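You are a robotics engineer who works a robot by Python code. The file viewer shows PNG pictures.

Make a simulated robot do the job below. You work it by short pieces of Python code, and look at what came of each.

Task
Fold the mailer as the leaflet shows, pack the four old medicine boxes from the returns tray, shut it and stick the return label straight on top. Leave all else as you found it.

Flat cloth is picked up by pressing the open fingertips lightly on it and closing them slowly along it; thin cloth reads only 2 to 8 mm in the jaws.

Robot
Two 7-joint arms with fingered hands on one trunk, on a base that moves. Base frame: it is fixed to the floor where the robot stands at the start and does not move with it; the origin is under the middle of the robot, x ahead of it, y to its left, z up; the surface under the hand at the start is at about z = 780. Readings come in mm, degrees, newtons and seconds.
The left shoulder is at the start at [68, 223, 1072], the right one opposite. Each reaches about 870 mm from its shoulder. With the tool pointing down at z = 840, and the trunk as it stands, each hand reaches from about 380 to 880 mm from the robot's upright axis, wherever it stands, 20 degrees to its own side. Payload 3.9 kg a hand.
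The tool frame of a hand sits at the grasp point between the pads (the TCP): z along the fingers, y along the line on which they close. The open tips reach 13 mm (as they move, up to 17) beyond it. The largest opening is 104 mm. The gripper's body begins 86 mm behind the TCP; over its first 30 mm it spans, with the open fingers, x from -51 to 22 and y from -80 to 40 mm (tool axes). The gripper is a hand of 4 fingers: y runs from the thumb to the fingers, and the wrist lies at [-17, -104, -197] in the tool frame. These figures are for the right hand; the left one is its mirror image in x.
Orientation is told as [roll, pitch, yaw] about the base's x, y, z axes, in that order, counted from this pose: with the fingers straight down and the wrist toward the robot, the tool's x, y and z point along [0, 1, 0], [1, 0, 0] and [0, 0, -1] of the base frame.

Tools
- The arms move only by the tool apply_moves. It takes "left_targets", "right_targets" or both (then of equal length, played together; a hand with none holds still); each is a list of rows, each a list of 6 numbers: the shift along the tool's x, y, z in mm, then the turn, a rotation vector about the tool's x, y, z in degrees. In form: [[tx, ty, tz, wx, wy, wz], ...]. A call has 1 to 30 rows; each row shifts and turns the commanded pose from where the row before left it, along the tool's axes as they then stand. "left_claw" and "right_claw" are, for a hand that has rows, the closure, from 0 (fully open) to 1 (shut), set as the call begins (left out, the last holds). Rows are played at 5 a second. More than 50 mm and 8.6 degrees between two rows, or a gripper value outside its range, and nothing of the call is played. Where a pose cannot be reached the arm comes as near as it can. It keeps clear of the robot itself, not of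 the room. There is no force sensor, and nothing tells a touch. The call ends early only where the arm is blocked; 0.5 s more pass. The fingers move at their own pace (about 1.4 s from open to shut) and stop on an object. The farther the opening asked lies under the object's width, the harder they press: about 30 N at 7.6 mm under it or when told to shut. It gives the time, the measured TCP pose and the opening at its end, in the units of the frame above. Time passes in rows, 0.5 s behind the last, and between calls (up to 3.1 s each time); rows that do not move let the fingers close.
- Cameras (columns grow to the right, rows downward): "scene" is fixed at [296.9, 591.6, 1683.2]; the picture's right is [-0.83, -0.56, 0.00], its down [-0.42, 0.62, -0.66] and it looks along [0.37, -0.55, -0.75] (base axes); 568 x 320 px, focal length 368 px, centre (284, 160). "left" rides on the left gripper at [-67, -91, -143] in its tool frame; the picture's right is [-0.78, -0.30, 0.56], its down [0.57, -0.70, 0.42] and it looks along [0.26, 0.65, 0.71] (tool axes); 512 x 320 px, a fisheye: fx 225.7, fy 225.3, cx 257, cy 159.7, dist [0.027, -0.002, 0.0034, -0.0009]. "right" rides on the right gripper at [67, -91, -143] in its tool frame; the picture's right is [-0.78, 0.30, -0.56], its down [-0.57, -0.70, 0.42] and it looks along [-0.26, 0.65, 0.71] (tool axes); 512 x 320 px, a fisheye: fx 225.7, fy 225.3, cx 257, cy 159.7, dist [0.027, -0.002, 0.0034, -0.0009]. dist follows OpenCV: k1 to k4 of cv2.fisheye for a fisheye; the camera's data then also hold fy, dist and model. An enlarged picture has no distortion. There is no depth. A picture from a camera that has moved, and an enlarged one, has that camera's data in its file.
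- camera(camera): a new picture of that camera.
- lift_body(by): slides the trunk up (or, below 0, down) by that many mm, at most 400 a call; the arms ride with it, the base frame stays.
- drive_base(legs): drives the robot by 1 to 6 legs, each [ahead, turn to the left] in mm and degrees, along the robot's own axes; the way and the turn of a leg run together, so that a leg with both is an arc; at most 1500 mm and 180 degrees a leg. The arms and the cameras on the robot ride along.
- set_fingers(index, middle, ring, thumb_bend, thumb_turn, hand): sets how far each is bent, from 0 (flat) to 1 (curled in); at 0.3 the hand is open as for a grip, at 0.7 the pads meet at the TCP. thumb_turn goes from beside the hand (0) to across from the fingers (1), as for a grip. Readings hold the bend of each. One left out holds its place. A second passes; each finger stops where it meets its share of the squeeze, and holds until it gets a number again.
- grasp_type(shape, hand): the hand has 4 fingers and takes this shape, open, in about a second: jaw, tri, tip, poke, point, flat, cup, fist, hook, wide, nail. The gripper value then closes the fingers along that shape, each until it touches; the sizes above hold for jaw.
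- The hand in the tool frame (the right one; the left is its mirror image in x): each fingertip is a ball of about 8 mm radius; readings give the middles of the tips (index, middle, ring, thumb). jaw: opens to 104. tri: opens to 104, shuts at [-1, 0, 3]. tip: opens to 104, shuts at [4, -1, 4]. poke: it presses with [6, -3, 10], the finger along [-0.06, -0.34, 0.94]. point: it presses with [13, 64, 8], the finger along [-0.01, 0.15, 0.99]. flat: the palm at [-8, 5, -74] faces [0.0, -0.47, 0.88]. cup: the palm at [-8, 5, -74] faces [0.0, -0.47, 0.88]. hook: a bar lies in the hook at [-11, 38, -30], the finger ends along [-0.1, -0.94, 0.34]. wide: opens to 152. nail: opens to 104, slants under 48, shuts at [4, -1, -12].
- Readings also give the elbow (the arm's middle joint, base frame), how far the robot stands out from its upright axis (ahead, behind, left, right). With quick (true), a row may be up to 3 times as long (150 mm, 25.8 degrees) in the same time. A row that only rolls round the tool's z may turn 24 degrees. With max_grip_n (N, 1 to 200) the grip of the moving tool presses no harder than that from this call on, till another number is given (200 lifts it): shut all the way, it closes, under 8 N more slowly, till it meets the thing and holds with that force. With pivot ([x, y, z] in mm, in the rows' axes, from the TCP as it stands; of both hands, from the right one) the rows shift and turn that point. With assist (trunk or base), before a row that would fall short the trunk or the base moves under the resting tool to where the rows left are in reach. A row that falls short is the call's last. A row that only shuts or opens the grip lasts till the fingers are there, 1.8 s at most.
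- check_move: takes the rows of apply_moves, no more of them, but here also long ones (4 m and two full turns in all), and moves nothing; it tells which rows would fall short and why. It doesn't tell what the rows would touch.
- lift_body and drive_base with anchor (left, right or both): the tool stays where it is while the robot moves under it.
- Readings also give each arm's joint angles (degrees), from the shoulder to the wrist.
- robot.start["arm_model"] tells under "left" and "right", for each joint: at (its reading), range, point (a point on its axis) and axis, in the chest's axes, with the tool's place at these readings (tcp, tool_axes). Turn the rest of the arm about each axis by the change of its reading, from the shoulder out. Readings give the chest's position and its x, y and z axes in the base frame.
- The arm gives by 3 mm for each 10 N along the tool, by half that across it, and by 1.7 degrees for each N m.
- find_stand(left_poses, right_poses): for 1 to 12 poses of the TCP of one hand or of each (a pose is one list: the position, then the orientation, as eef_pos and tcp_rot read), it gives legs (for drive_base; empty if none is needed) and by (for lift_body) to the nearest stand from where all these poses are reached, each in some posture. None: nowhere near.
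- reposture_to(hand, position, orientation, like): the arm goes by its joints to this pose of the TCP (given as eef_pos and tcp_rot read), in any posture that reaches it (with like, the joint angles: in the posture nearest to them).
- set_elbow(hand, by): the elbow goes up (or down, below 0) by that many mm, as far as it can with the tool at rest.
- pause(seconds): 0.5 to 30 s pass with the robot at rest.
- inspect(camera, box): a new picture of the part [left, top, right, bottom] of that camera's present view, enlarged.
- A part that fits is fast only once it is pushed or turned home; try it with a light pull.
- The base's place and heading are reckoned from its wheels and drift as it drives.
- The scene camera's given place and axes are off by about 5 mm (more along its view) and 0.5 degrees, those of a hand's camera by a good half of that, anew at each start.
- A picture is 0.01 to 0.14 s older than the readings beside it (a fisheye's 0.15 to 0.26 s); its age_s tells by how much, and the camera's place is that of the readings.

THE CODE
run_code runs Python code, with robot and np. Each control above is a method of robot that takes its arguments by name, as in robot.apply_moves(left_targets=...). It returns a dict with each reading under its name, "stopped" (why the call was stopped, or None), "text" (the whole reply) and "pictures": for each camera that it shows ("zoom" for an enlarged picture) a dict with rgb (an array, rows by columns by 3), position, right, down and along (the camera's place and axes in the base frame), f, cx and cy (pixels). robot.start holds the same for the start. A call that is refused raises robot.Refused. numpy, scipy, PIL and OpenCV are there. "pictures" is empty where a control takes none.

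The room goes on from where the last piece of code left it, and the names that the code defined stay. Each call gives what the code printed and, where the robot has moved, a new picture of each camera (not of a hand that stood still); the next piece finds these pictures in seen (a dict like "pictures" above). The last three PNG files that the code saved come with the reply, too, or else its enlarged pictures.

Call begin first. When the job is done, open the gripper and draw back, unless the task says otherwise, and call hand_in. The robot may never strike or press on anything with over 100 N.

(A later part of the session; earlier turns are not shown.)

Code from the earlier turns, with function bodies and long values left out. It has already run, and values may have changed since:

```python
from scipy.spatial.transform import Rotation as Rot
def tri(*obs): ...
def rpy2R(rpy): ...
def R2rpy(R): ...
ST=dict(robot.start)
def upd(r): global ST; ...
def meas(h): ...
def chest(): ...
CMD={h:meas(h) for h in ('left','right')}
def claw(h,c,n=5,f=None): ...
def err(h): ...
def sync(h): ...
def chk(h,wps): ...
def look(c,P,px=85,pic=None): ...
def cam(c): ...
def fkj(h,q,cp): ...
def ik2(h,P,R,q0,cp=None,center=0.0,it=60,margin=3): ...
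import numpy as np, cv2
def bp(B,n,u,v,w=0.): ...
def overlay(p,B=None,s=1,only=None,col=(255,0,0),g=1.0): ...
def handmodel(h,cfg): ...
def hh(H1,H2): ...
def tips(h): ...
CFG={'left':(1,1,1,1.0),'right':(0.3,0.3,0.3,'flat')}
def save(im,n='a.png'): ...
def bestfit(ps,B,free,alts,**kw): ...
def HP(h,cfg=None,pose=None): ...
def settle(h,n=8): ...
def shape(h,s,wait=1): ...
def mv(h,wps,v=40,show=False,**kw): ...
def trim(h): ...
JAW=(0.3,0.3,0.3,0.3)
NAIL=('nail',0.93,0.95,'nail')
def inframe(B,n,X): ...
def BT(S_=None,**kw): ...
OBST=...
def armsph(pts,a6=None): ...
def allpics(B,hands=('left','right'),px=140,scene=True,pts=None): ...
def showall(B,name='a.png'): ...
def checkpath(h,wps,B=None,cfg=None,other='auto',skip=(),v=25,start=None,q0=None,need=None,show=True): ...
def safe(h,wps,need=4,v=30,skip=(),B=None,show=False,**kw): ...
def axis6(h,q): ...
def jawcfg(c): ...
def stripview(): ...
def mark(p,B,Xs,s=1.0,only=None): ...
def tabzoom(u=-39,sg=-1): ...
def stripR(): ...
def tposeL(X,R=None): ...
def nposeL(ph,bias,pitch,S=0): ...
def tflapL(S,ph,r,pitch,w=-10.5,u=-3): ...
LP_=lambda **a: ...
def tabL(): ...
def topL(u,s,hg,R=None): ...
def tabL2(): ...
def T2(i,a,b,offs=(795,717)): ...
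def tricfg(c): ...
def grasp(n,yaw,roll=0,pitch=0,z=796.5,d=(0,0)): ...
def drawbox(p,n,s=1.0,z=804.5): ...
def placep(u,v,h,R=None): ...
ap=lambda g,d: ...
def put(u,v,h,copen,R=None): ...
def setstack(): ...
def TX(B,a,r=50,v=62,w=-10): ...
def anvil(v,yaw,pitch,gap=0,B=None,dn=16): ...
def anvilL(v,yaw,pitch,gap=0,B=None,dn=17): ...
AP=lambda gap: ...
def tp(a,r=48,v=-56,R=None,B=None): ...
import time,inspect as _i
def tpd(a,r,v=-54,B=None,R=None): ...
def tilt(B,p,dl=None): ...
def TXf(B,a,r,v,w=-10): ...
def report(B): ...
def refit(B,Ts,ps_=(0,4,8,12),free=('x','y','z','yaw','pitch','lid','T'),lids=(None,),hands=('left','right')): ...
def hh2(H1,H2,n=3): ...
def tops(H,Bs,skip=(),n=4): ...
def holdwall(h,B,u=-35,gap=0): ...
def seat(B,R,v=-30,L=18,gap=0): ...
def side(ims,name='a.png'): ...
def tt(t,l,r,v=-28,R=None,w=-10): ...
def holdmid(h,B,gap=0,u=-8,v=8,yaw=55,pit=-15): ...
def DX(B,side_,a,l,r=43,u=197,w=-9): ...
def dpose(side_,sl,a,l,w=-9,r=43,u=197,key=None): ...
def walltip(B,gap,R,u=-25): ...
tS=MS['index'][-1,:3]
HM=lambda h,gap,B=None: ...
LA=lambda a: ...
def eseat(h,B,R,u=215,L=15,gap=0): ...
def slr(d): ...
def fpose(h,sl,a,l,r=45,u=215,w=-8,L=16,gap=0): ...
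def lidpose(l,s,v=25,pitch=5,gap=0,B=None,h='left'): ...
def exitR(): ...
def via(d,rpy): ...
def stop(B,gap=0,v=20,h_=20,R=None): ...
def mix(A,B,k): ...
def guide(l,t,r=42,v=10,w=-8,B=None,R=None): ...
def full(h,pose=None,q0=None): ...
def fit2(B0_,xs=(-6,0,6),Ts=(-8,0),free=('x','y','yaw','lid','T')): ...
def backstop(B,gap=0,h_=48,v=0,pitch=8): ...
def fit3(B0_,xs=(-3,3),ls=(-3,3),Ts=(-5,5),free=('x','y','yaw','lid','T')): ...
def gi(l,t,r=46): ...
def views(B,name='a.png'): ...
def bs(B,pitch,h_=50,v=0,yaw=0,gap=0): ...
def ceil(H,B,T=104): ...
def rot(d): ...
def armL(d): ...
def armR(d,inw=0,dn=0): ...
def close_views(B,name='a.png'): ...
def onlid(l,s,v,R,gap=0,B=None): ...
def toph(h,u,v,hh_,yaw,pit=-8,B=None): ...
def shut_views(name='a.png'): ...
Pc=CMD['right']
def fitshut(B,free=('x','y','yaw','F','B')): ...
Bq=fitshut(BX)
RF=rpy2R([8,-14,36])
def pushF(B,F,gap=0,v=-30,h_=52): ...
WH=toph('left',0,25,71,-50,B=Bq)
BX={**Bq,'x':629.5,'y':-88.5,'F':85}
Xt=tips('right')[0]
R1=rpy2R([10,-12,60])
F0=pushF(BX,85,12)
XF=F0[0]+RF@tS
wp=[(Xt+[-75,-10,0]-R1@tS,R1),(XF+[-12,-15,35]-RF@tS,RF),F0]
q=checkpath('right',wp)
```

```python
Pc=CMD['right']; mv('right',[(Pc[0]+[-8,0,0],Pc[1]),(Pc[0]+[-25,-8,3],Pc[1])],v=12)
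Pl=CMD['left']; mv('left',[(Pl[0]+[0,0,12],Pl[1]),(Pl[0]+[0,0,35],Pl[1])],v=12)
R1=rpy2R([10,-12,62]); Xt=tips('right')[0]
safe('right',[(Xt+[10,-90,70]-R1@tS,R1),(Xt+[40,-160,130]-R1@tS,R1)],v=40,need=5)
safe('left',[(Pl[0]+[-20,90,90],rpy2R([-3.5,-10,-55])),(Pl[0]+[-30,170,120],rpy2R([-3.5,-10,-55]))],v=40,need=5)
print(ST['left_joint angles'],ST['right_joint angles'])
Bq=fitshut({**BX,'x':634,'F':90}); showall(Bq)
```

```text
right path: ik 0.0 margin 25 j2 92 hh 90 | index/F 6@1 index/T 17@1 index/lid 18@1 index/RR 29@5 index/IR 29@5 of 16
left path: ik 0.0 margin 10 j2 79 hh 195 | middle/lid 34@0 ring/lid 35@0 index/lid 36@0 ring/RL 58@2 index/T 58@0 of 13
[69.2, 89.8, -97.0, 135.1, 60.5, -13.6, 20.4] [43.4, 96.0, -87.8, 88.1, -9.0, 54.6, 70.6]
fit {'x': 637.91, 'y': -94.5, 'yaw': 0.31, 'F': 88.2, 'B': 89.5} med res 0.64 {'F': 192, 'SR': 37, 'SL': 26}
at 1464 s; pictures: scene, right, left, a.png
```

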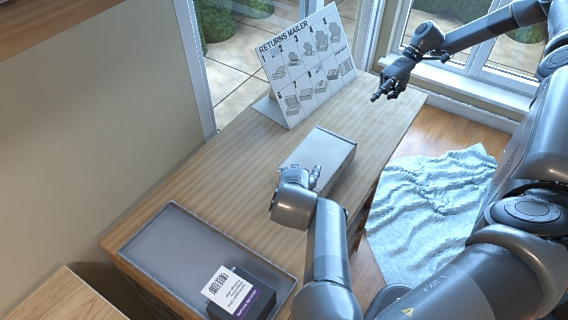

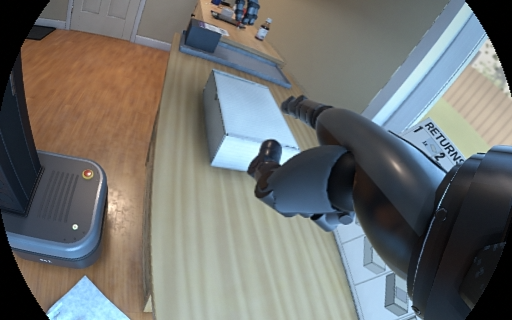

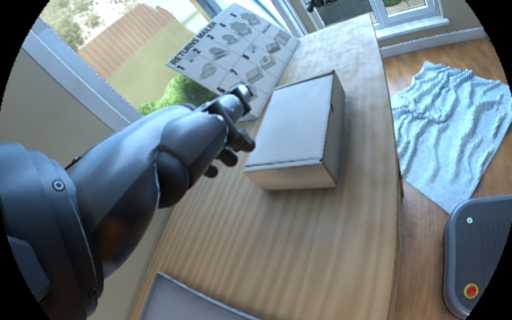

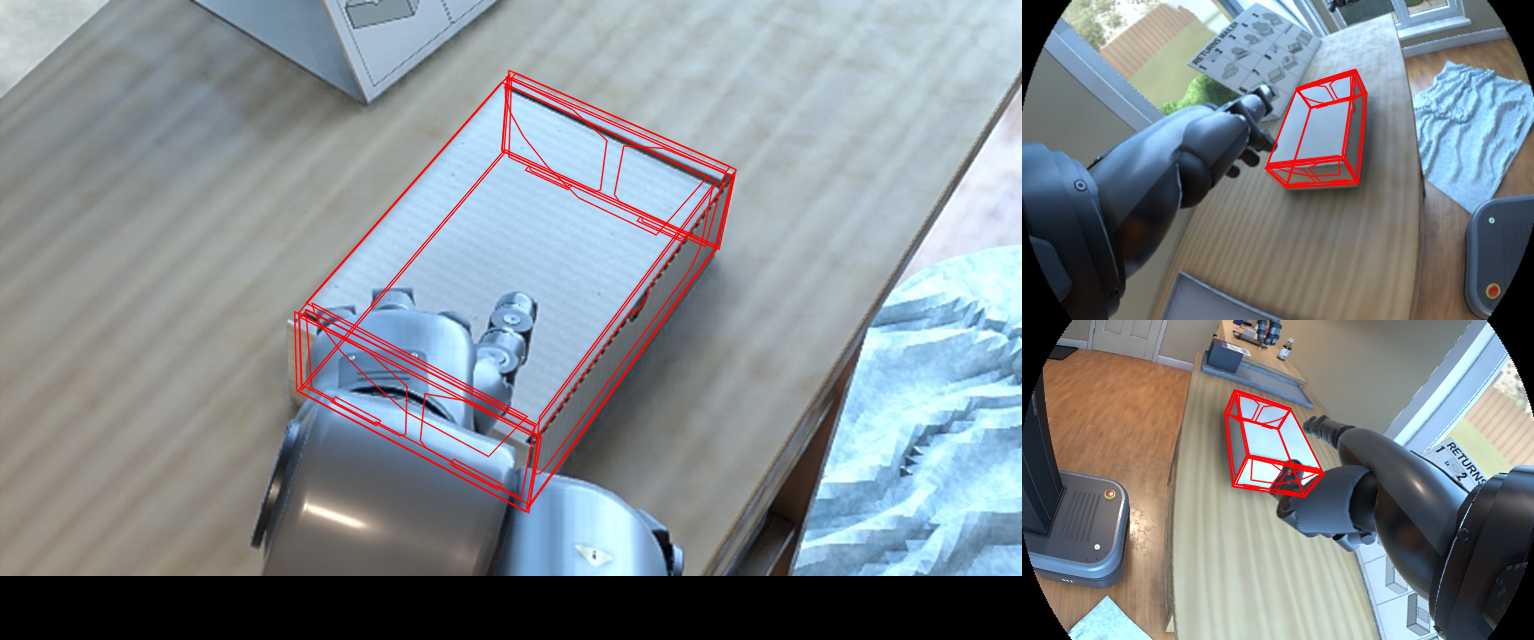

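```python
BX={**Bq,'y':-91.5,'x':638.5,'F':89}
pl=cam('left')
a=robot.inspect(camera='left',box=[225,5,305,85])['pictures']['zoom']['rgb']
b=robot.inspect(camera='scene',box=[285,30,355,100])['pictures']['zoom']['rgb']
c=robot.inspect(camera='scene',box=[190,250,290,320])['pictures']['zoom']['rgb']
side([cv2.resize(a,None,fx=1.3,fy=1.3),cv2.resize(b,None,fx=2,fy=2),cv2.resize(c,None,fx=1.4,fy=1.4)])
print(OBST['disp'],OBST['label'],OBST['tray'],OBST['rimR'],OBST['rimL'])
```

```text
(array([560., 383., 821.]), array([62., 60., 40.]), array([[1., 0., 0.],
       [0., 1., 0.],
       [0., 0., 1.]])) (array([586., 385., 861.]), array([58. , 38.5,  1. ]), array([[1., 0., 0.],
       [0., 1., 0.],
       [0., 0., 1.]])) (array([712. , 350. , 782.5]), array([228. , 105. ,   2.5]), array([[1., 0., 0.],
       [0., 1., 0.],
       [0., 0., 1.]])) (array([712., 251., 792.]), array([228.,   5.,  11.]), array([[1., 0., 0.],
       [0., 1., 0.],
       [0., 0., 1.]])) (array([712., 455., 792.]), array([228.,   4.,  11.]), array([[1., 0., 0.],
       [0., 1., 0.],
       [0., 0., 1.]]))
at 1464 s; pictures: none, as the robot has not moved
```

View a.png

```text
The path a.png is not an absolute path, it should start with `/`. Maybe you meant /a.png?
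```

```python
import os; print(os.getcwd(),os.path.exists('a.png'))
side([cv2.resize(a,None,fx=1.3,fy=1.3),cv2.resize(b,None,fx=2,fy=2),cv2.resize(c,None,fx=1.4,fy=1.4)],'b.png')
```

```text
/workdir/runs/start0 True
at 1464 s; pictures: none, as the robot has not moved
```

```python
print(a.shape,b.shape,c.shape)
for f in ('a.png','b.png'): print(f,os.path.exists(f) and (os.path.getsize(f),time.time()-os.path.getmtime(f)))
```

```text
(512, 512, 3) (320, 568, 3) (320, 568, 3)
a.png (1592647, 26.37428307533264)
b.png (1592647, 12.474317789077759)
at 1464 s; pictures: none, as the robot has not moved
```

```python
save(cv2.resize(a,None,fx=1.5,fy=1.5),'a.png'); save(cv2.resize(b,None,fx=1.8,fy=1.8),'b.png'); save(cv2.resize(c,None,fx=1.6,fy=1.6),'c.png')
```

```text
at 1464 s; pictures: a.png, b.png, c.png
```

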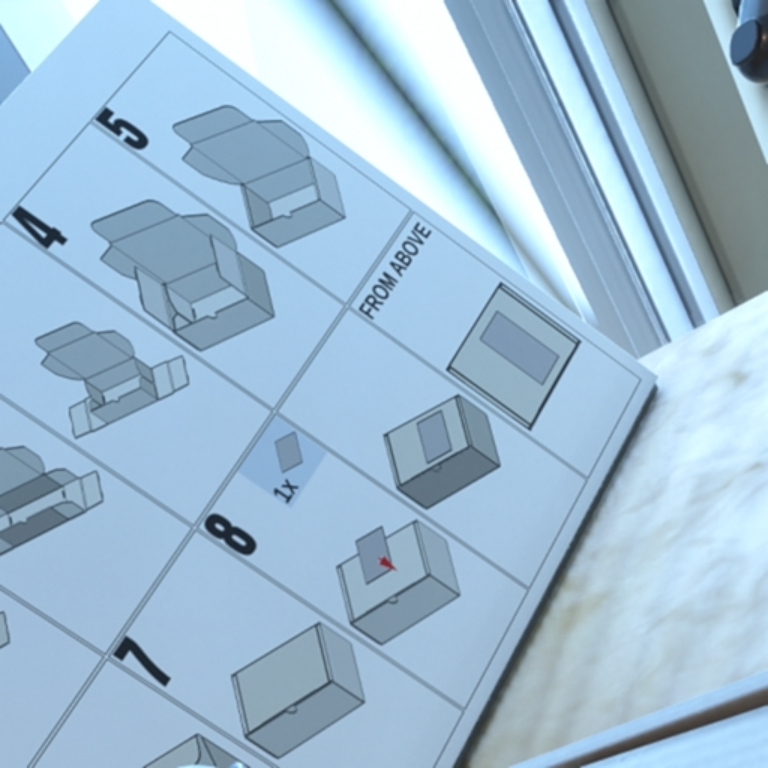

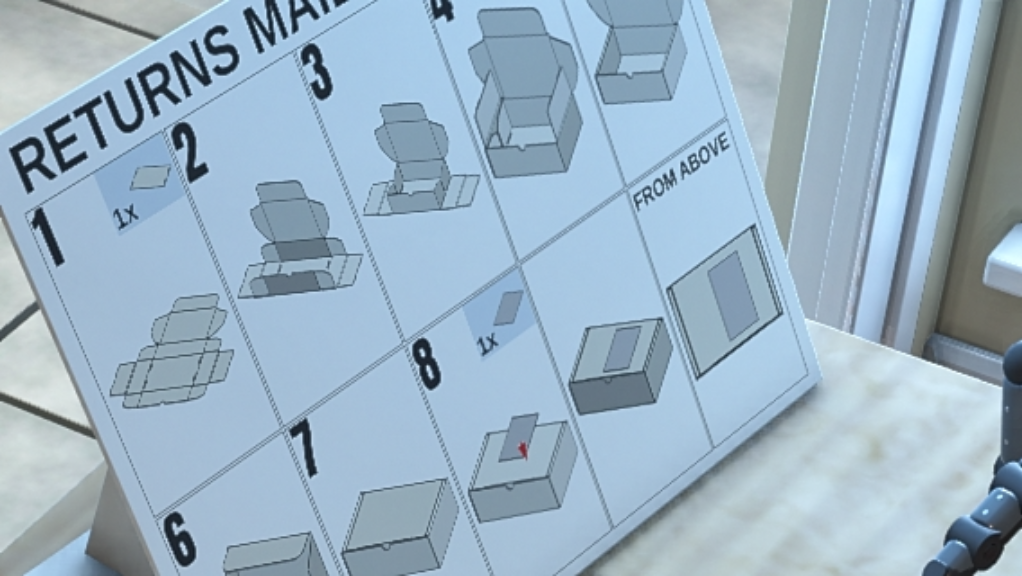

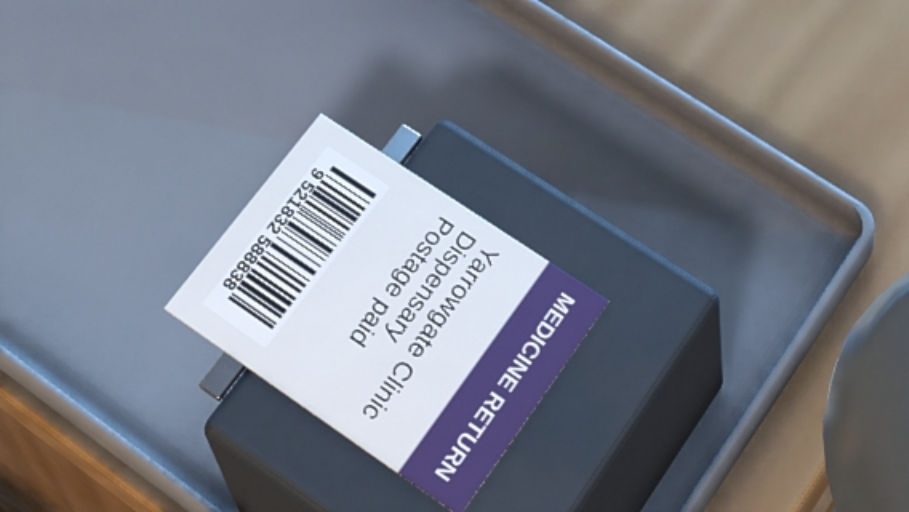

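```python
print(jawcfg(0.6),tricfg(0.6),NAIL,JAW)
def sideR(az,phi=0):
    """thumb up, fingers level at azimuth az; phi tips the label's free end (tool -x) down"""
    z=np.array([np.cos(np.radians(az)),np.sin(np.radians(az)),0]); y=np.array([0,0,-1.]); x=np.cross(y,z); R=np.c_[x,y,z]
    return R@Rot.from_rotvec([0,0,-np.radians(phi)]).as_matrix()
print(sideR(90,35)@[-1,0,0])
rng_=np.random.default_rng(0)
def sols(h,P,R,n=40):
    lim=np.array(ST['arm_model'][h]['range']); out=[]
    for k in range(n):
        q0=lim[:,0]+(lim[:,1]-lim[:,0])*rng_.uniform(0.15,0.85,7); q,e,_,mg=ik2(h,np.array(P,float),R,q0,center=0.1,it=120)
        if e<1 and not any(np.abs(q-o[1]).max()<35 for o in out): out.append((mg,q))
    return sorted(out,key=lambda t:-t[0])
for nm,P,R in (('grasp',[638,385,862],sideR(90)),('peeled',[615,385,930],sideR(90,35)),('mid',[640,200,960],sideR(0,35)),('place',[602,-110,905],sideR(-90,35))):
    print(nm,R2rpy(R).round()); 
    for mg,q in sols('left',P,R,25)[:4]: print('   ',round(mg),np.round(q))
```

```text
(0.54, 0.54, 0.54, 0.54) (0.54, 0.54, 0.95, 0.54) ('nail', 0.93, 0.95, 'nail') (0.3, 0.3, 0.3, 0.3)
[-0.8  0.  -0.6]
solution.py:74: UserWarning: Gimbal lock detected. Setting third angle to zero since it is not possible to uniquely determine all angles.
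grasp [90. 90.  0.]
    28 [  73.   37. -107.   56. -118.   87.  136.]
    21 [ 26.   1.  -7.  57. -46. -94. -75.]
    9 [  35.   29.  -53.   67.    7. -106.  -52.]
peeled [90. 55.  0.]
    28 [  9.   6. -15.  88. -52. -87. -56.]
    10 [  23.   40.  -48.   96.  -12. -105.  -30.]
    6 [  64.   58.  -84.   94. -151.  100.  166.]
    6 [  7. -17.  11. 107. 114.  71.  93.]
mid [ 90.  55. -90.]
    24 [ -10.   32.   -6.  118. -140.   42.   31.]
    21 [ 17.  74. -60. 123. -21. -31. -51.]
place [ 90.  55. 180.]
    50 [ 49.  27. -67.  59. -52.  64. -60.]
    26 [ 32.  11. -30.  80.  85. -83. 146.]
    9 [  97.   14. -138.   60. -139.  -60.   91.]
at 1464 s; pictures: none, as the robot has not moved
```

```python
Pl=CMD['left']; print(Pl[0])
safe('left',[(np.array([640,130,1070.]),rpy2R([-3.5,-40,-40]))],v=40,need=20); print(ST['left_joint angles'])
shape('left','tip'); print(ST['left_bend'],ST['left_fingertips'],ST['left_gripper_width'])
for c_ in (0.5,0.7,0.85,1.0):
    claw('left',c_,n=6); settle('left'); print(c_,ST['left_bend'],ST['left_fingertips'],ST['left_gripper_width'])
claw('left',0.65,n=6); settle('left'); print(ST['left_bend'],ST['left_fingertips'],ST['left_gripper_width'])
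p=look('left',CMD['left'][0],px=170); save(overlay(p,None,1.4),'a.png')
```

```text
[555.1 147.3 964.3]
left path: ik 0.0 margin 9 j2 91 hh 360 |  of 9
[14.5, 73.6, -36.7, 127.2, 13.3, -9.3, 55.0]
[0.32, 0.93, 0.95, 0.36, 0.98] [[-12.0, 58.4, 3.2], [10.6, -2.2, -46.0], [30.5, -6.6, -53.4], [-0.2, -60.1, 0.7]] 90.9
0.5 [0.51, 0.93, 0.95, 0.51, 1.0] [[-10.5, 32.6, 4.2], [10.6, -4.3, -44.8], [30.5, -6.6, -53.4], [0.3, -35.4, 2.5]] 50.5
0.7 [0.59, 0.93, 0.95, 0.59, 1.0] [[-8.8, 22.4, 3.6], [10.9, -4.3, -46.3], [30.5, -6.6, -53.4], [-0.1, -24.3, 2.9]] 31.4
0.85 [0.65, 0.93, 0.95, 0.63, 1.0] [[-7.3, 15.3, 3.8], [10.9, -4.3, -46.3], [30.5, -6.6, -53.4], [-0.3, -16.5, 2.4]] 18.4
1.0 [0.76, 0.98, 1.0, 0.79, 1.0] [[-6.3, -12.5, -3.2], [11.3, 0.4, -52.5], [29.7, -4.7, -64.5], [4.9, 8.1, -3.6]] 0.1
[0.57, 0.93, 0.95, 0.56, 1.0] [[-8.2, 24.3, 3.8], [11.4, -2.4, -45.6], [30.0, -7.6, -53.6], [-1.4, -27.1, 3.3]] 36.1
at 1484 s; pictures: scene, left, a.png
```

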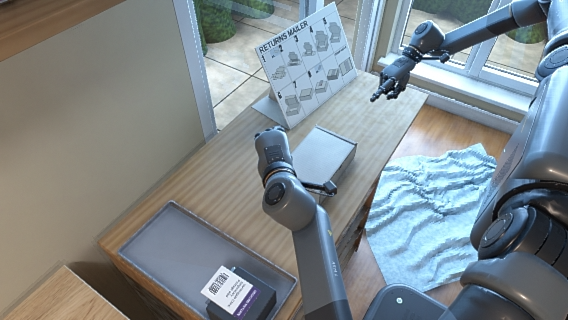

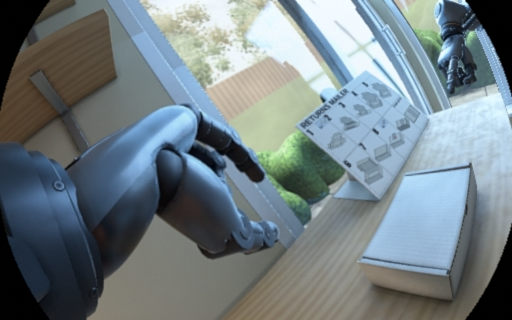

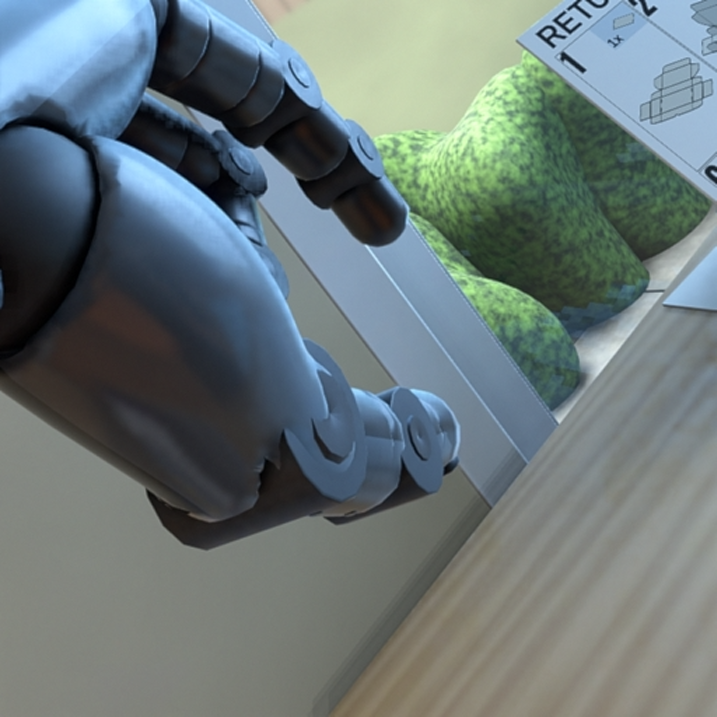

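```python
ims=[]
def snap():
    p=look('left',CMD['left'][0],px=110); ims.append(overlay(p,None,0.75))
for f_ in (4,8):
    claw('left',0.85,n=3); claw('left',1.0,n=10,f=f_); settle('left'); print('tip',f_,ST['left_bend'],ST['left_fingertips'],ST['left_gripper_width']); snap()
claw('left',0.6,n=5); shape('left','tri')
claw('left',0.7,n=6); settle('left'); print('tri open',ST['left_bend'],ST['left_fingertips'],ST['left_gripper_width'])
for f_ in (6,15):
    claw('left',0.85,n=3); claw('left',1.0,n=10,f=f_); settle('left'); print('tri',f_,ST['left_bend'],ST['left_fingertips'],ST['left_gripper_width']); snap()
side(ims)
```

```text
tip 4 [0.7, 0.98, 1.0, 0.7, 1.0] [[-6.4, 3.6, 3.8], [10.6, -4.0, -53.6], [30.0, -5.9, -61.1], [1.1, -4.9, 2.9]] 0.2
tip 8 [0.7, 0.94, 0.96, 0.7, 1.0] [[-6.5, 3.6, 4.4], [11.1, -4.4, -46.9], [29.4, -7.1, -55.0], [2.3, -6.4, 3.1]] 0.0
tri open [0.58, 0.59, 0.95, 0.58, 1.0] [[-8.8, 23.2, 4.0], [10.2, 23.3, 3.6], [30.2, -7.0, -54.3], [0.3, -23.9, 4.0]] 32.0
tri 6 [0.7, 0.71, 1.0, 0.7, 1.0] [[-7.0, 5.8, 4.0], [10.6, 4.2, 3.1], [30.4, -5.7, -64.5], [0.0, -5.1, 2.0]] 0.0
tri 15 [0.71, 0.71, 1.0, 0.7, 1.0] [[-7.2, 6.9, 2.6], [10.9, 3.6, 2.8], [29.9, -3.8, -64.0], [-0.6, -2.3, 2.2]] 0.0
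at 1517 s; pictures: scene, left, a.png
```

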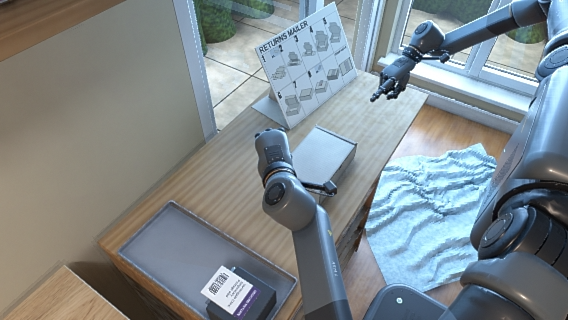

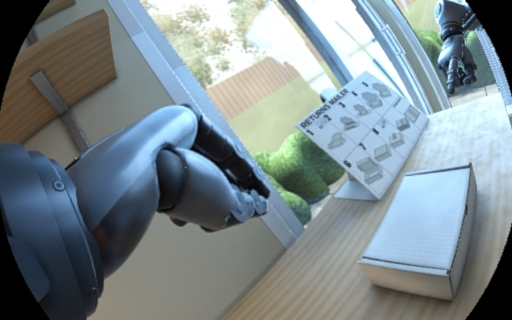

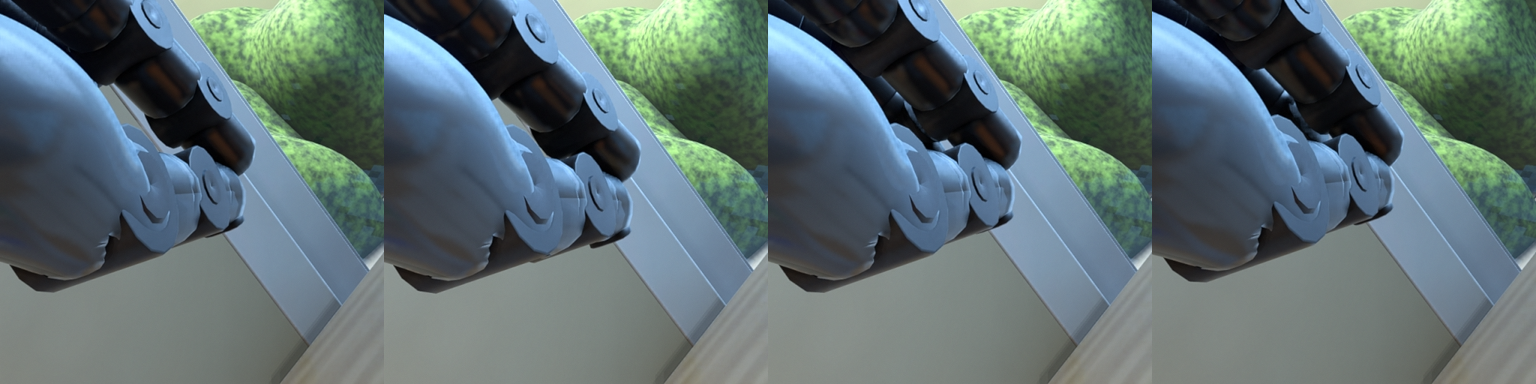

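```python
claw('left',0.6,n=5); shape('left','tip'); claw('left',0.7,n=6,f=10); settle('left'); print(ST['left_bend'],ST['left_fingertips'])
TIPO=(0.59,0.93,0.95,0.59); TIPC=(0.68,0.93,0.95,0.68); CFG['left']=TIPO
MT=handmodel('left',TIPO); print({k:np.round(MT[k][-1]) for k in('index','middle','ring','thumb')})
PC_=np.array([-2.7,-0.5,3.5])
def pin(X,az,phi): R=sideR(az,phi); return np.array(X,float)-R@PC_,R
OB0=dict(OBST)
OBST['disp']=(np.array([557.,383.5,821.]),np.array([55,58.5,40.]),np.eye(3)); OBST['bar']=(np.array([616.,385,858.]),np.array([4,50,3.5]),np.eye(3))
for X in ([634,385,862.5],[634,350,862.5],[636,320,864],[636,290,885]):
    W=pin(X,92,28); q,e,_,mg=ik2('left',*W,np.array([20,5,-12,65,-48,-90,-65.]),center=0.1,it=80); H=HP('left',pose=W); H['arm']=armsph(*axis6('left',q))
    print(X,round(e,1),round(mg),np.round(q),tops(H,[BT()],n=5))
W=pin([636,290,960],92,28); qpre,e,_,mg=ik2('left',*W,np.array([20,5,-12,65,-48,-90,-65.]),center=0.1,it=80); print(np.round(qpre),mg,R2rpy(W[1]),W[0])
```

```text
[0.58, 0.93, 0.95, 0.58, 1.0] [[-9.0, 22.6, 3.3], [10.6, -3.0, -45.9], [29.9, -6.8, -53.7], [-0.1, -23.5, 3.4]]
{'index': array([-9., 22.,  4.,  8.]), 'middle': array([ 11., -12., -43.,   8.]), 'ring': array([ 30., -13., -52.,   8.]), 'thumb': array([ -0., -23.,   3.,   8.])}
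[634, 385, 862.5] 0.0 29 [ 17.   6. -16.  69. -48. -86. -51.] [(-2.6, ('middle', 'label')), (12.4, ('index', 'label')), (13.0, ('thumb', 'label')), (14.3, ('thumb', 'bar')), (16.5, ('index', 'bar'))]
[634, 350, 862.5] 0.0 26 [ 18.   3. -18.  68. -49. -89. -49.] [(12.4, ('index', 'label')), (13.0, ('thumb', 'label')), (14.3, ('thumb', 'bar')), (16.5, ('index', 'bar')), (18.0, ('thumb', 'disp'))]
[636, 320, 864] 0.0 24 [ 20.   1. -20.  66. -50. -91. -47.] [(21.0, ('index', 'bar')), (21.0, ('thumb', 'disp')), (21.1, ('thumb', 'bar')), (21.7, ('index', 'disp')), (21.8, ('index', 'rimR'))]
[636, 290, 885] 0.0 20 [ 21.  -2. -20.  67. -52. -95. -48.] [(37.1, ('index', 'disp')), (41.1, ('index', 'bar')), (41.3, ('index', 'rimR')), (43.1, ('arm', 'RL')), (43.6, ('arm', 'SL'))]
[ 22.  -5. -16.  77. -57. -99. -60.] 16.173460170247594 [90. 62.  2.] [638.7 286.6 960.8]
at 1525 s; pictures: scene, left
```

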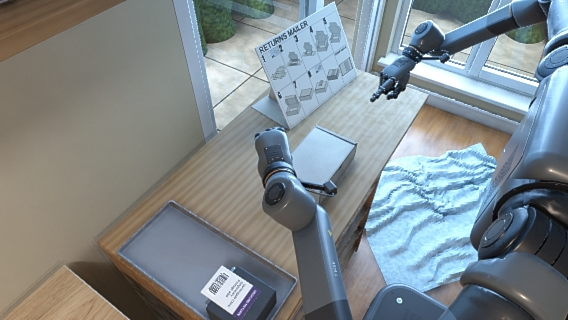

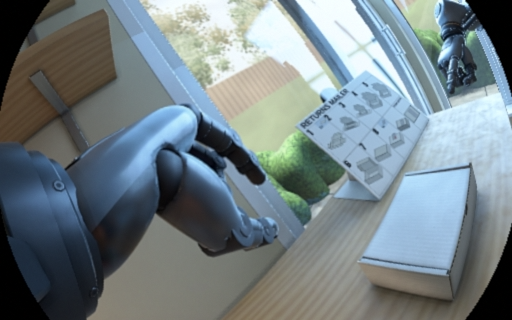

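```python
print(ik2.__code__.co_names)
W=pin([630,280,1050],92,28); qpre,e,_,mg=ik2('left',*W,np.array([20,5,-12,65,-48,-90,-65.]),center=0.1,it=80); print(np.round(qpre),e,mg)
fks=[n for n in ik2.__code__.co_names if 'fk' in n.lower()]; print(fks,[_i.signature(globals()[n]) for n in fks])
q0=np.array(ST['left_joint angles']); r=globals()[fks[0]]('left',q0); print([np.shape(x) for x in r]); print(r[0])
```

```text
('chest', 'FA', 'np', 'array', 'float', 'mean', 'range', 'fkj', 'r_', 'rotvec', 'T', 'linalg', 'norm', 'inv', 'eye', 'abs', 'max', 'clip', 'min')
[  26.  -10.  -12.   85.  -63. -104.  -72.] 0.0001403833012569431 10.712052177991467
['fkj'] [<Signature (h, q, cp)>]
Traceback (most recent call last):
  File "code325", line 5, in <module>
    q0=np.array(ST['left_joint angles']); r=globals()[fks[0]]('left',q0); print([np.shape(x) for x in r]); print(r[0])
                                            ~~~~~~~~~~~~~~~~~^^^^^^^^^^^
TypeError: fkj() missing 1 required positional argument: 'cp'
at 1525 s; pictures: none, as the robot has not moved
```

```python
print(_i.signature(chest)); 
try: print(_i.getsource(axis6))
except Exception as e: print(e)
cp=chest(); r=fkj('left',q0,cp); print([np.shape(x) for x in r]); print(r[0],meas('left')[0])
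for k in np.linspace(0,1,9):
    q=q0+(qpre-q0)*k; r=fkj('left',q,cp); H=HP('left',pose=(r[0],r[1])); H['arm']=armsph(*axis6('left',q))
    print(round(k,2),r[0].round(),min(float((v[:,2]-v[:,3]).min()) for v in H.values()).__round__(),tops(H,[BT()],n=1),round(hh(H,HP('right'))))
```

```text
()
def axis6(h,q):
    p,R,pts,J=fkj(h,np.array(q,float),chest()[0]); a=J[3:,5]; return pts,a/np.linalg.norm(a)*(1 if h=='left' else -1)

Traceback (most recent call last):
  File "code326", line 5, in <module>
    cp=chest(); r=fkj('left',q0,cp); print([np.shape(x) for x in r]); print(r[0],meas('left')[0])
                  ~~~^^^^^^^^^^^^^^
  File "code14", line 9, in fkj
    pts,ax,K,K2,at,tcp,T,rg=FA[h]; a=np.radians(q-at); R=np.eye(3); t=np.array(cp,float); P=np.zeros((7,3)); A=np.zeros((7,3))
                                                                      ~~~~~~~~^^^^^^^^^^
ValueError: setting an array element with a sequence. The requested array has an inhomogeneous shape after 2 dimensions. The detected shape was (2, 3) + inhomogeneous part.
at 1525 s; pictures: none, as the robot has not moved
```

```python
cp=chest()[0]; r=fkj('left',q0,cp); print(r[0],meas('left')[0])
for k in np.linspace(0,1,9):
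    q=q0+(qpre-q0)*k; r=fkj('left',q,cp); H=HP('left',pose=(r[0],r[1])); H['arm']=armsph(*axis6('left',q))
    print(round(k,2),r[0].round(),round(min(float((v[:,2]-v[:,3]).min()) for v in H.values())),tops(H,[BT()],n=1),round(hh(H,HP('right'))))
```

```text
[ 638.5  127.3 1070.3] [ 637.8  128.6 1070.5]
0.0 [ 638.  127. 1070.] 1045 [(99, ('arm', 'B'))] 400
0.12 [ 698.  160. 1079.] 1054 [(99, ('arm', 'B'))] 445
0.25 [ 743.  203. 1090.] 1024 [(99, ('arm', 'B'))] 461
0.38 [ 767.  250. 1097.] 992 [(99, ('arm', 'B'))] 459
0.5 [ 769.  292. 1096.] 967 [(99, ('arm', 'B'))] 437
0.62 [ 751.  319. 1086.] 950 [(99, ('arm', 'B'))] 411
0.75 [ 719.  326. 1071.] 941 [(99, ('arm', 'B'))] 381
0.88 [ 677.  311. 1057.] 941 [(99, ('arm', 'B'))] 344
1.0 [ 633.  277. 1051.] 948 [(99, ('arm', 'B'))] 302
at 1525 s; pictures: none, as the robot has not moved
```

```python
r=robot.reposture_to(hand='left',position=[float(x) for x in W[0]],orientation=[float(x) for x in R2rpy(W[1])],like=[float(x) for x in qpre]); upd(r); print(r['stopped']); sync('left')
print(ST['left_joint angles'],CMD['left'][0],np.degrees(Rot.from_matrix(CMD['left'][1]@W[1].T).as_rotvec()))
safe('left',[pin([636,295,950],92,28),pin([638,300,890],92,28)],v=35,need=10); trim('left'); print(ST['left_joint angles'],err('left'))
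LC=[np.array(x) for x in ([643.7,347.2,862.5],[642.6,422.5,862.5],[528.8,420.6,862.5],[529.9,345.3,862.5])]
pA=look('left',np.array([610,385,862]),px=200); pS=look('scene',np.array([600,385,862]),px=90)
side([mark(pA,None,LC,1.5),mark(pS,None,LC,1.5)])
```

```text
None
[96.3, 46.9, -112.0, 106.8, 65.6, -104.9, 6.1] [ 632.9  277.5 1050. ] [ 0.2 -0.2  0.1]
left path: ik 0.0 margin 7 j2 48 hh 316 | index/disp 32@11 index/bar 34@11 index/label 38@11 index/rimR 46@11 thumb/disp 51@11 of 11
[79.8, 34.5, -118.6, 87.3, 56.7, -93.3, 10.3] (array([ 0.9,  0.2, -1. ]), array([-0.2,  0.3,  0.3]))
at 1531 s; pictures: scene, left, a.png
```

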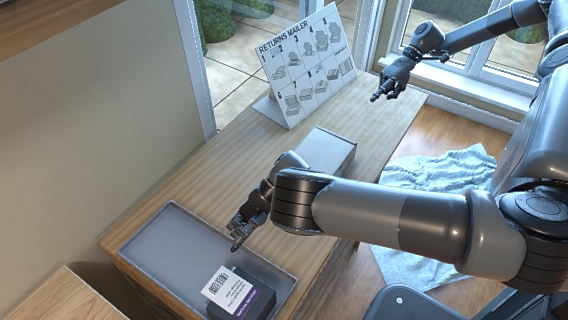

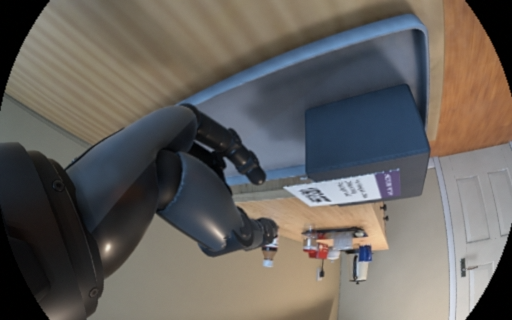

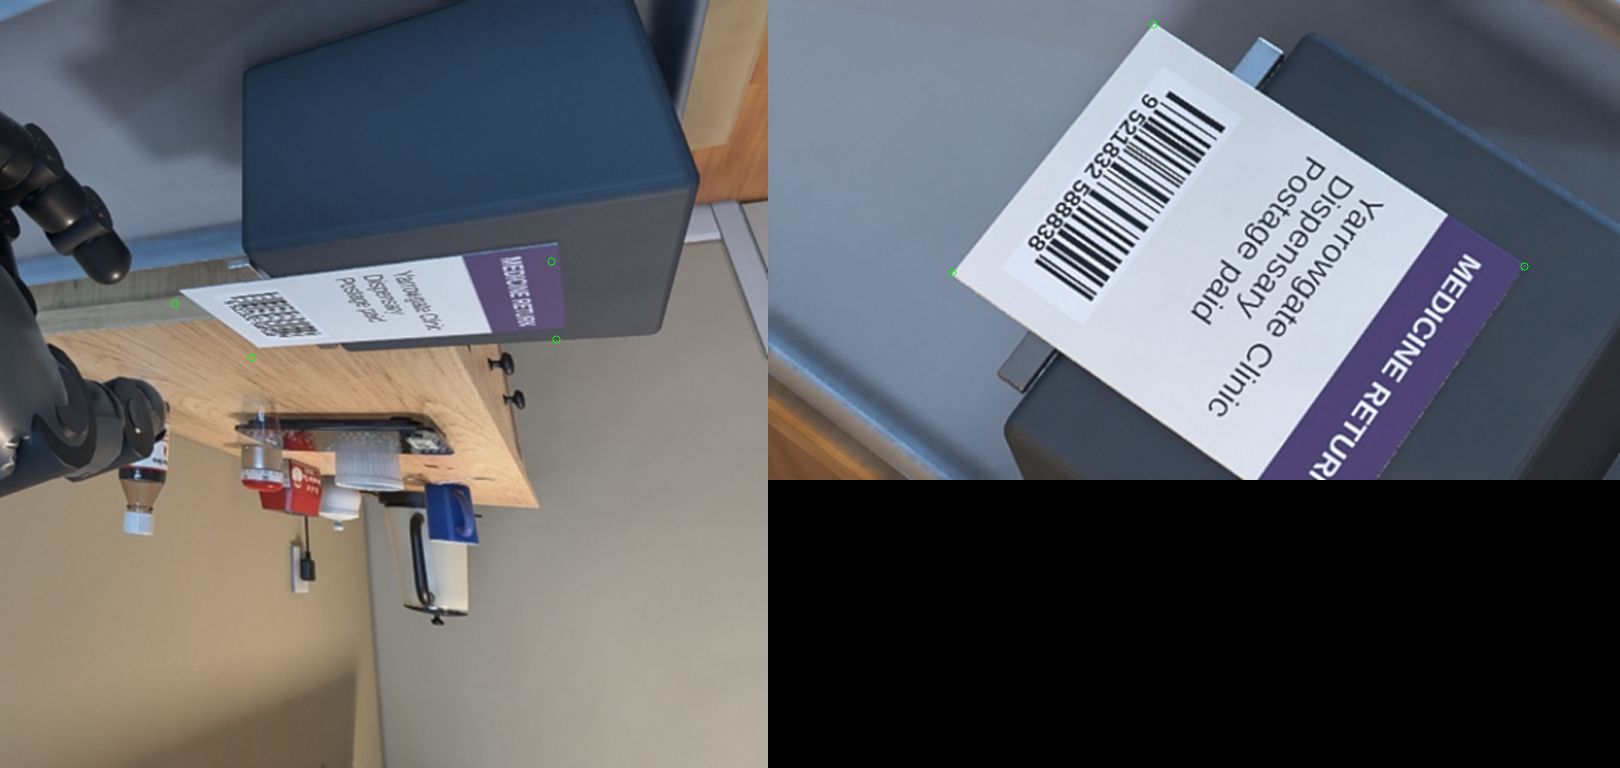

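```python
obsA=[(179,290),(260,346),(557,244)]; obsS=[(1155-768,26),(955-768,273),(1525-768,267)]
for a_,b_ in zip(obsA,obsS):
    print(tri((pA,*(np.array(a_)/1.5)),(pS,*(np.array(b_)/1.5))))
safe('left',[pin([636,322,864],92,28)],v=20,need=8); trim('left')
pB=look('left',np.array([632,345,860]),px=120); pS2=look('scene',np.array([634,345,862]),px=70)
pts=[t for t in tips('left')[[0,3]]]+[LC[0]-[0,0,4],LC[1]-[0,0,4]]
side([mark(pB,None,pts,1.5),mark(pS2,None,pts,1.5)]); print(tips('left')[[0,3]],err('left'))
```

```text
(array([643.5, 346.7, 858.1]), [1.4876623639311761, 1.487662363930954])
(array([640.8, 422.2, 858.6]), [2.6009544288675497, 2.6009544288676776])
(array([529.3, 343.9, 858.6]), [1.5558608995084842, 1.555860899508354])
left path: ik 0.0 margin 13 j2 38 hh 322 | index/bar 20@2 thumb/bar 20@2 thumb/disp 21@2 index/disp 22@2 index/rimR 22@2 of 2
[[641.8 320.5 841.7]
 [627.8 320.  886.5]] (array([ 0.4, -1.5,  1.1]), array([ 0.1, -0.3,  0.1]))
at 1533 s; pictures: scene, left, a.png
```

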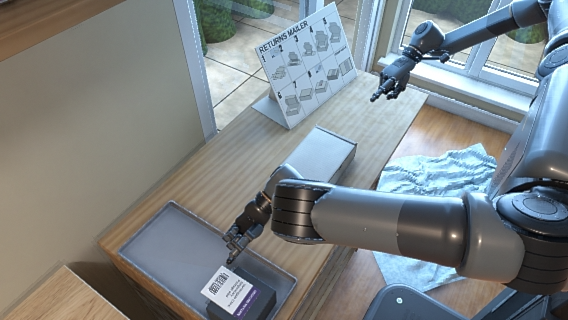

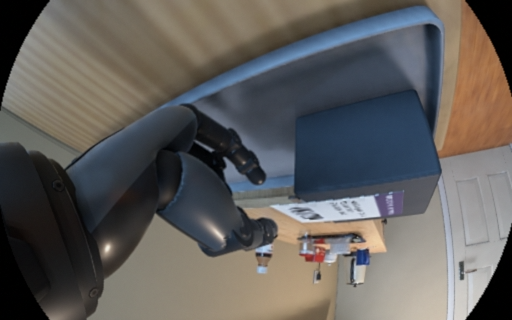

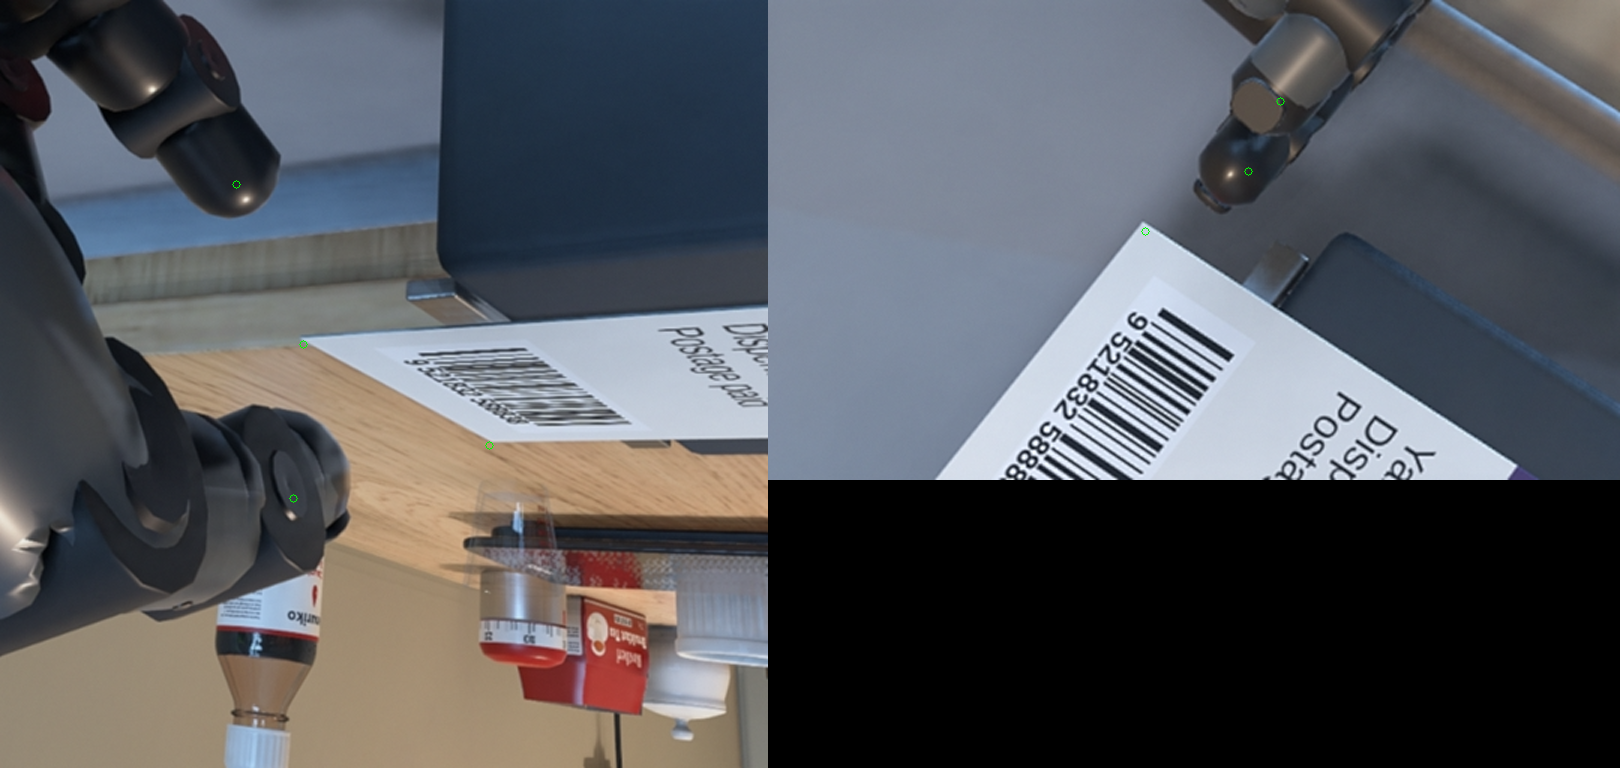

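```python
OBST['label']=(np.array([586.,384,860.]),np.array([57,38,0.5]),np.eye(3))
wp=[pin([633,345,860],92,28),pin([633,365,860],92,28),pin([633,381.5,860],92,28)]
checkpath('left',wp); mv('left',wp,v=15); trim('left')
print(tips('left')[[0,1,3]],err('left'))
pB=look('left',np.array([632,375,860]),px=120); pS2=look('scene',np.array([630,380,862]),px=70)
side([overlay(pB,None,1.5),overlay(pS2,None,1.5)])
```

```text
left path: ik 0.0 margin 17 j2 45 hh 358 | middle/label -3@2 thumb/bar 12@0 thumb/label 12@1 index/label 14@1 thumb/disp 15@0 of 2
[[638.2 380.4 836.4]
 [644.9 331.4 868.2]
 [624.2 380.  881.2]] (array([-0.2, -1.1, -0.2]), array([ 0.1, -0.3, -0.2]))
at 1536 s; pictures: scene, left, a.png
```

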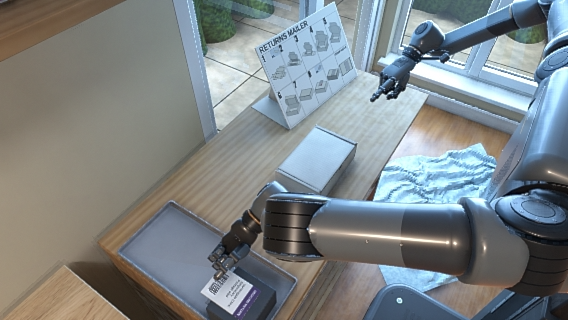

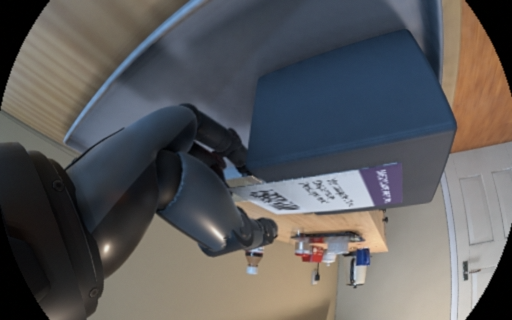

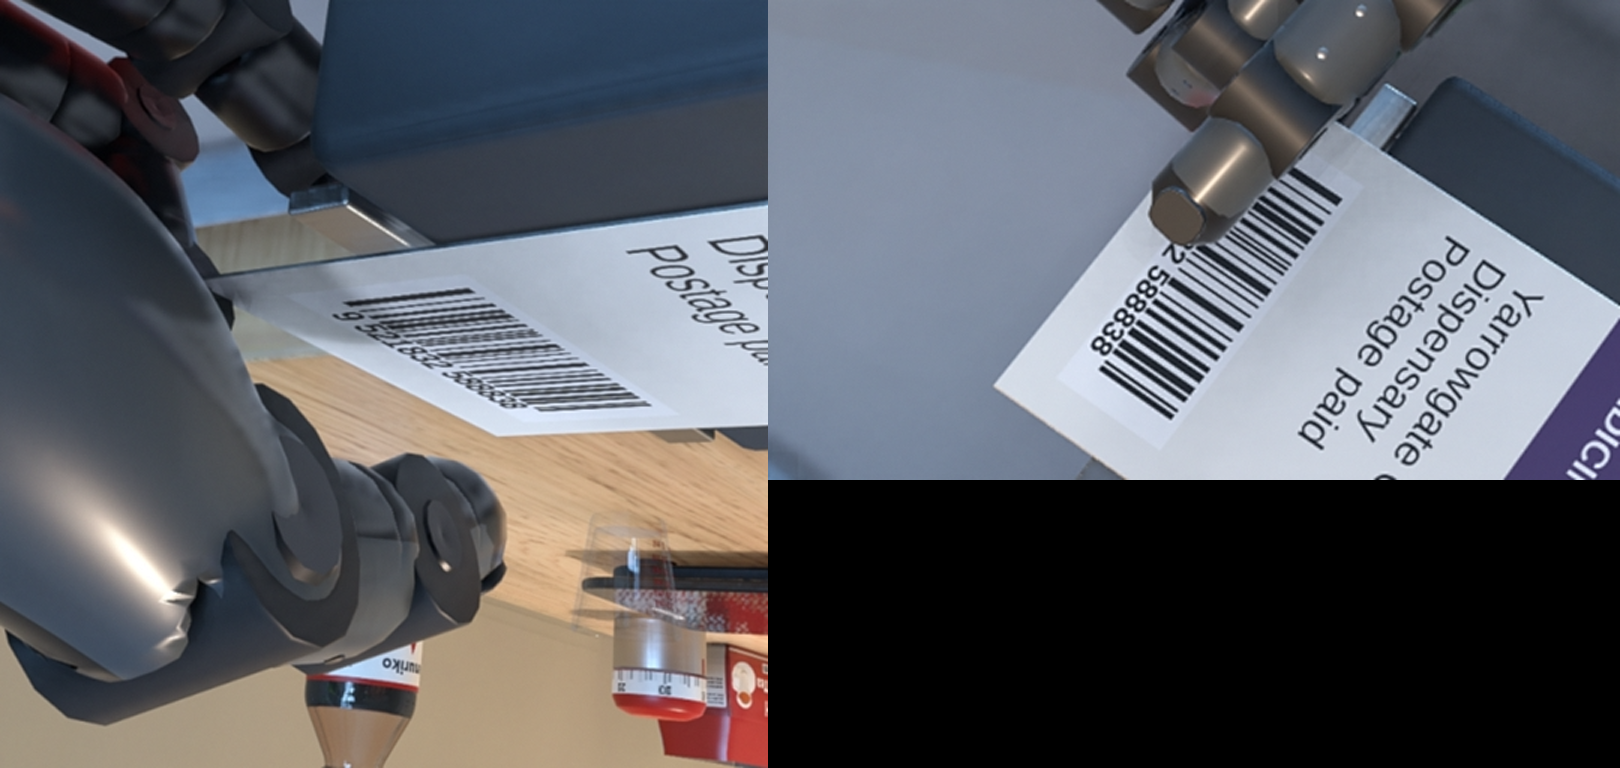

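```python
claw('left',0.88,n=5,f=10); settle('left')
print(ST['left_gripper_width'],tips('left')[[0,1,3]])
pB=look('left',np.array([632,375,860]),px=120); pS2=look('scene',np.array([630,380,862]),px=70)
side([overlay(pB,None,1.5),overlay(pS2,None,1.5)])
```

```text
12.3 [[634.  380.9 845.7]
 [644.5 330.5 868.4]
 [628.6 379.4 873.4]]
at 1539 s; pictures: scene, left, a.png
```

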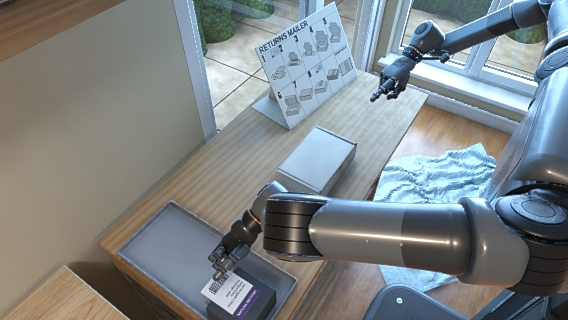

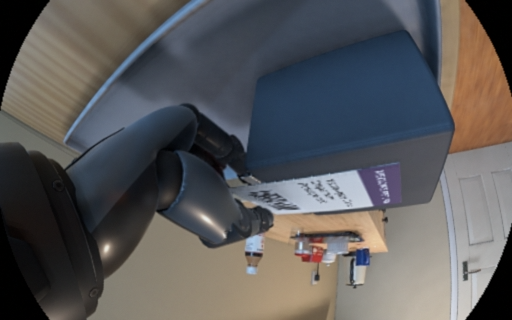

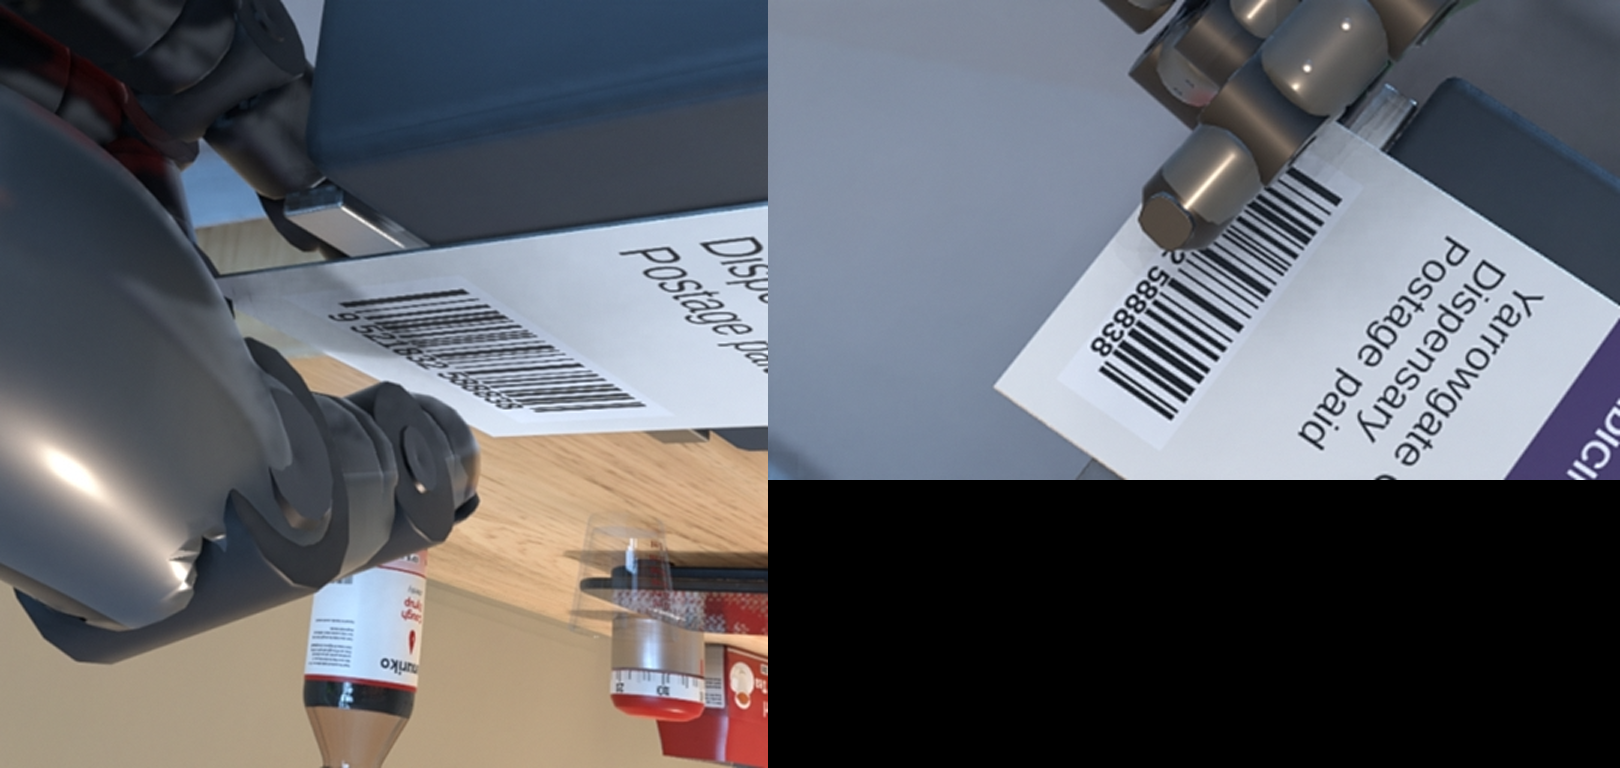

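```python
claw('left',1.0,n=8,f=10); settle('left'); CFG['left']=TIPC
print(ST['left_gripper_width'],ST['left_bend'],ST['left_fingertips'],tips('left')[[0,3]],err('left'))
def labviews(X,px=170,spx=90):
    pB=look('left',np.array(X),px=px); pS2=look('scene',np.array(X),px=spx)
    side([overlay(pB,None,1.4),overlay(pS2,None,1.4)]); return pB,pS2
lv=labviews([612,375,860])
```

```text
0.0 [0.7, 0.99, 1.0, 0.7, 1.0] [[-7.5, 2.8, 3.4], [10.6, -3.4, -55.3], [30.4, -6.7, -62.3], [0.2, -8.3, 2.9]] [[629.7 380.3 854.4]
 [631.3 379.9 867.8]] (array([-0.6, -1. , -0.4]), array([ 0.1, -0.1, -0.3]))
at 1542 s; pictures: scene, left, a.png
```

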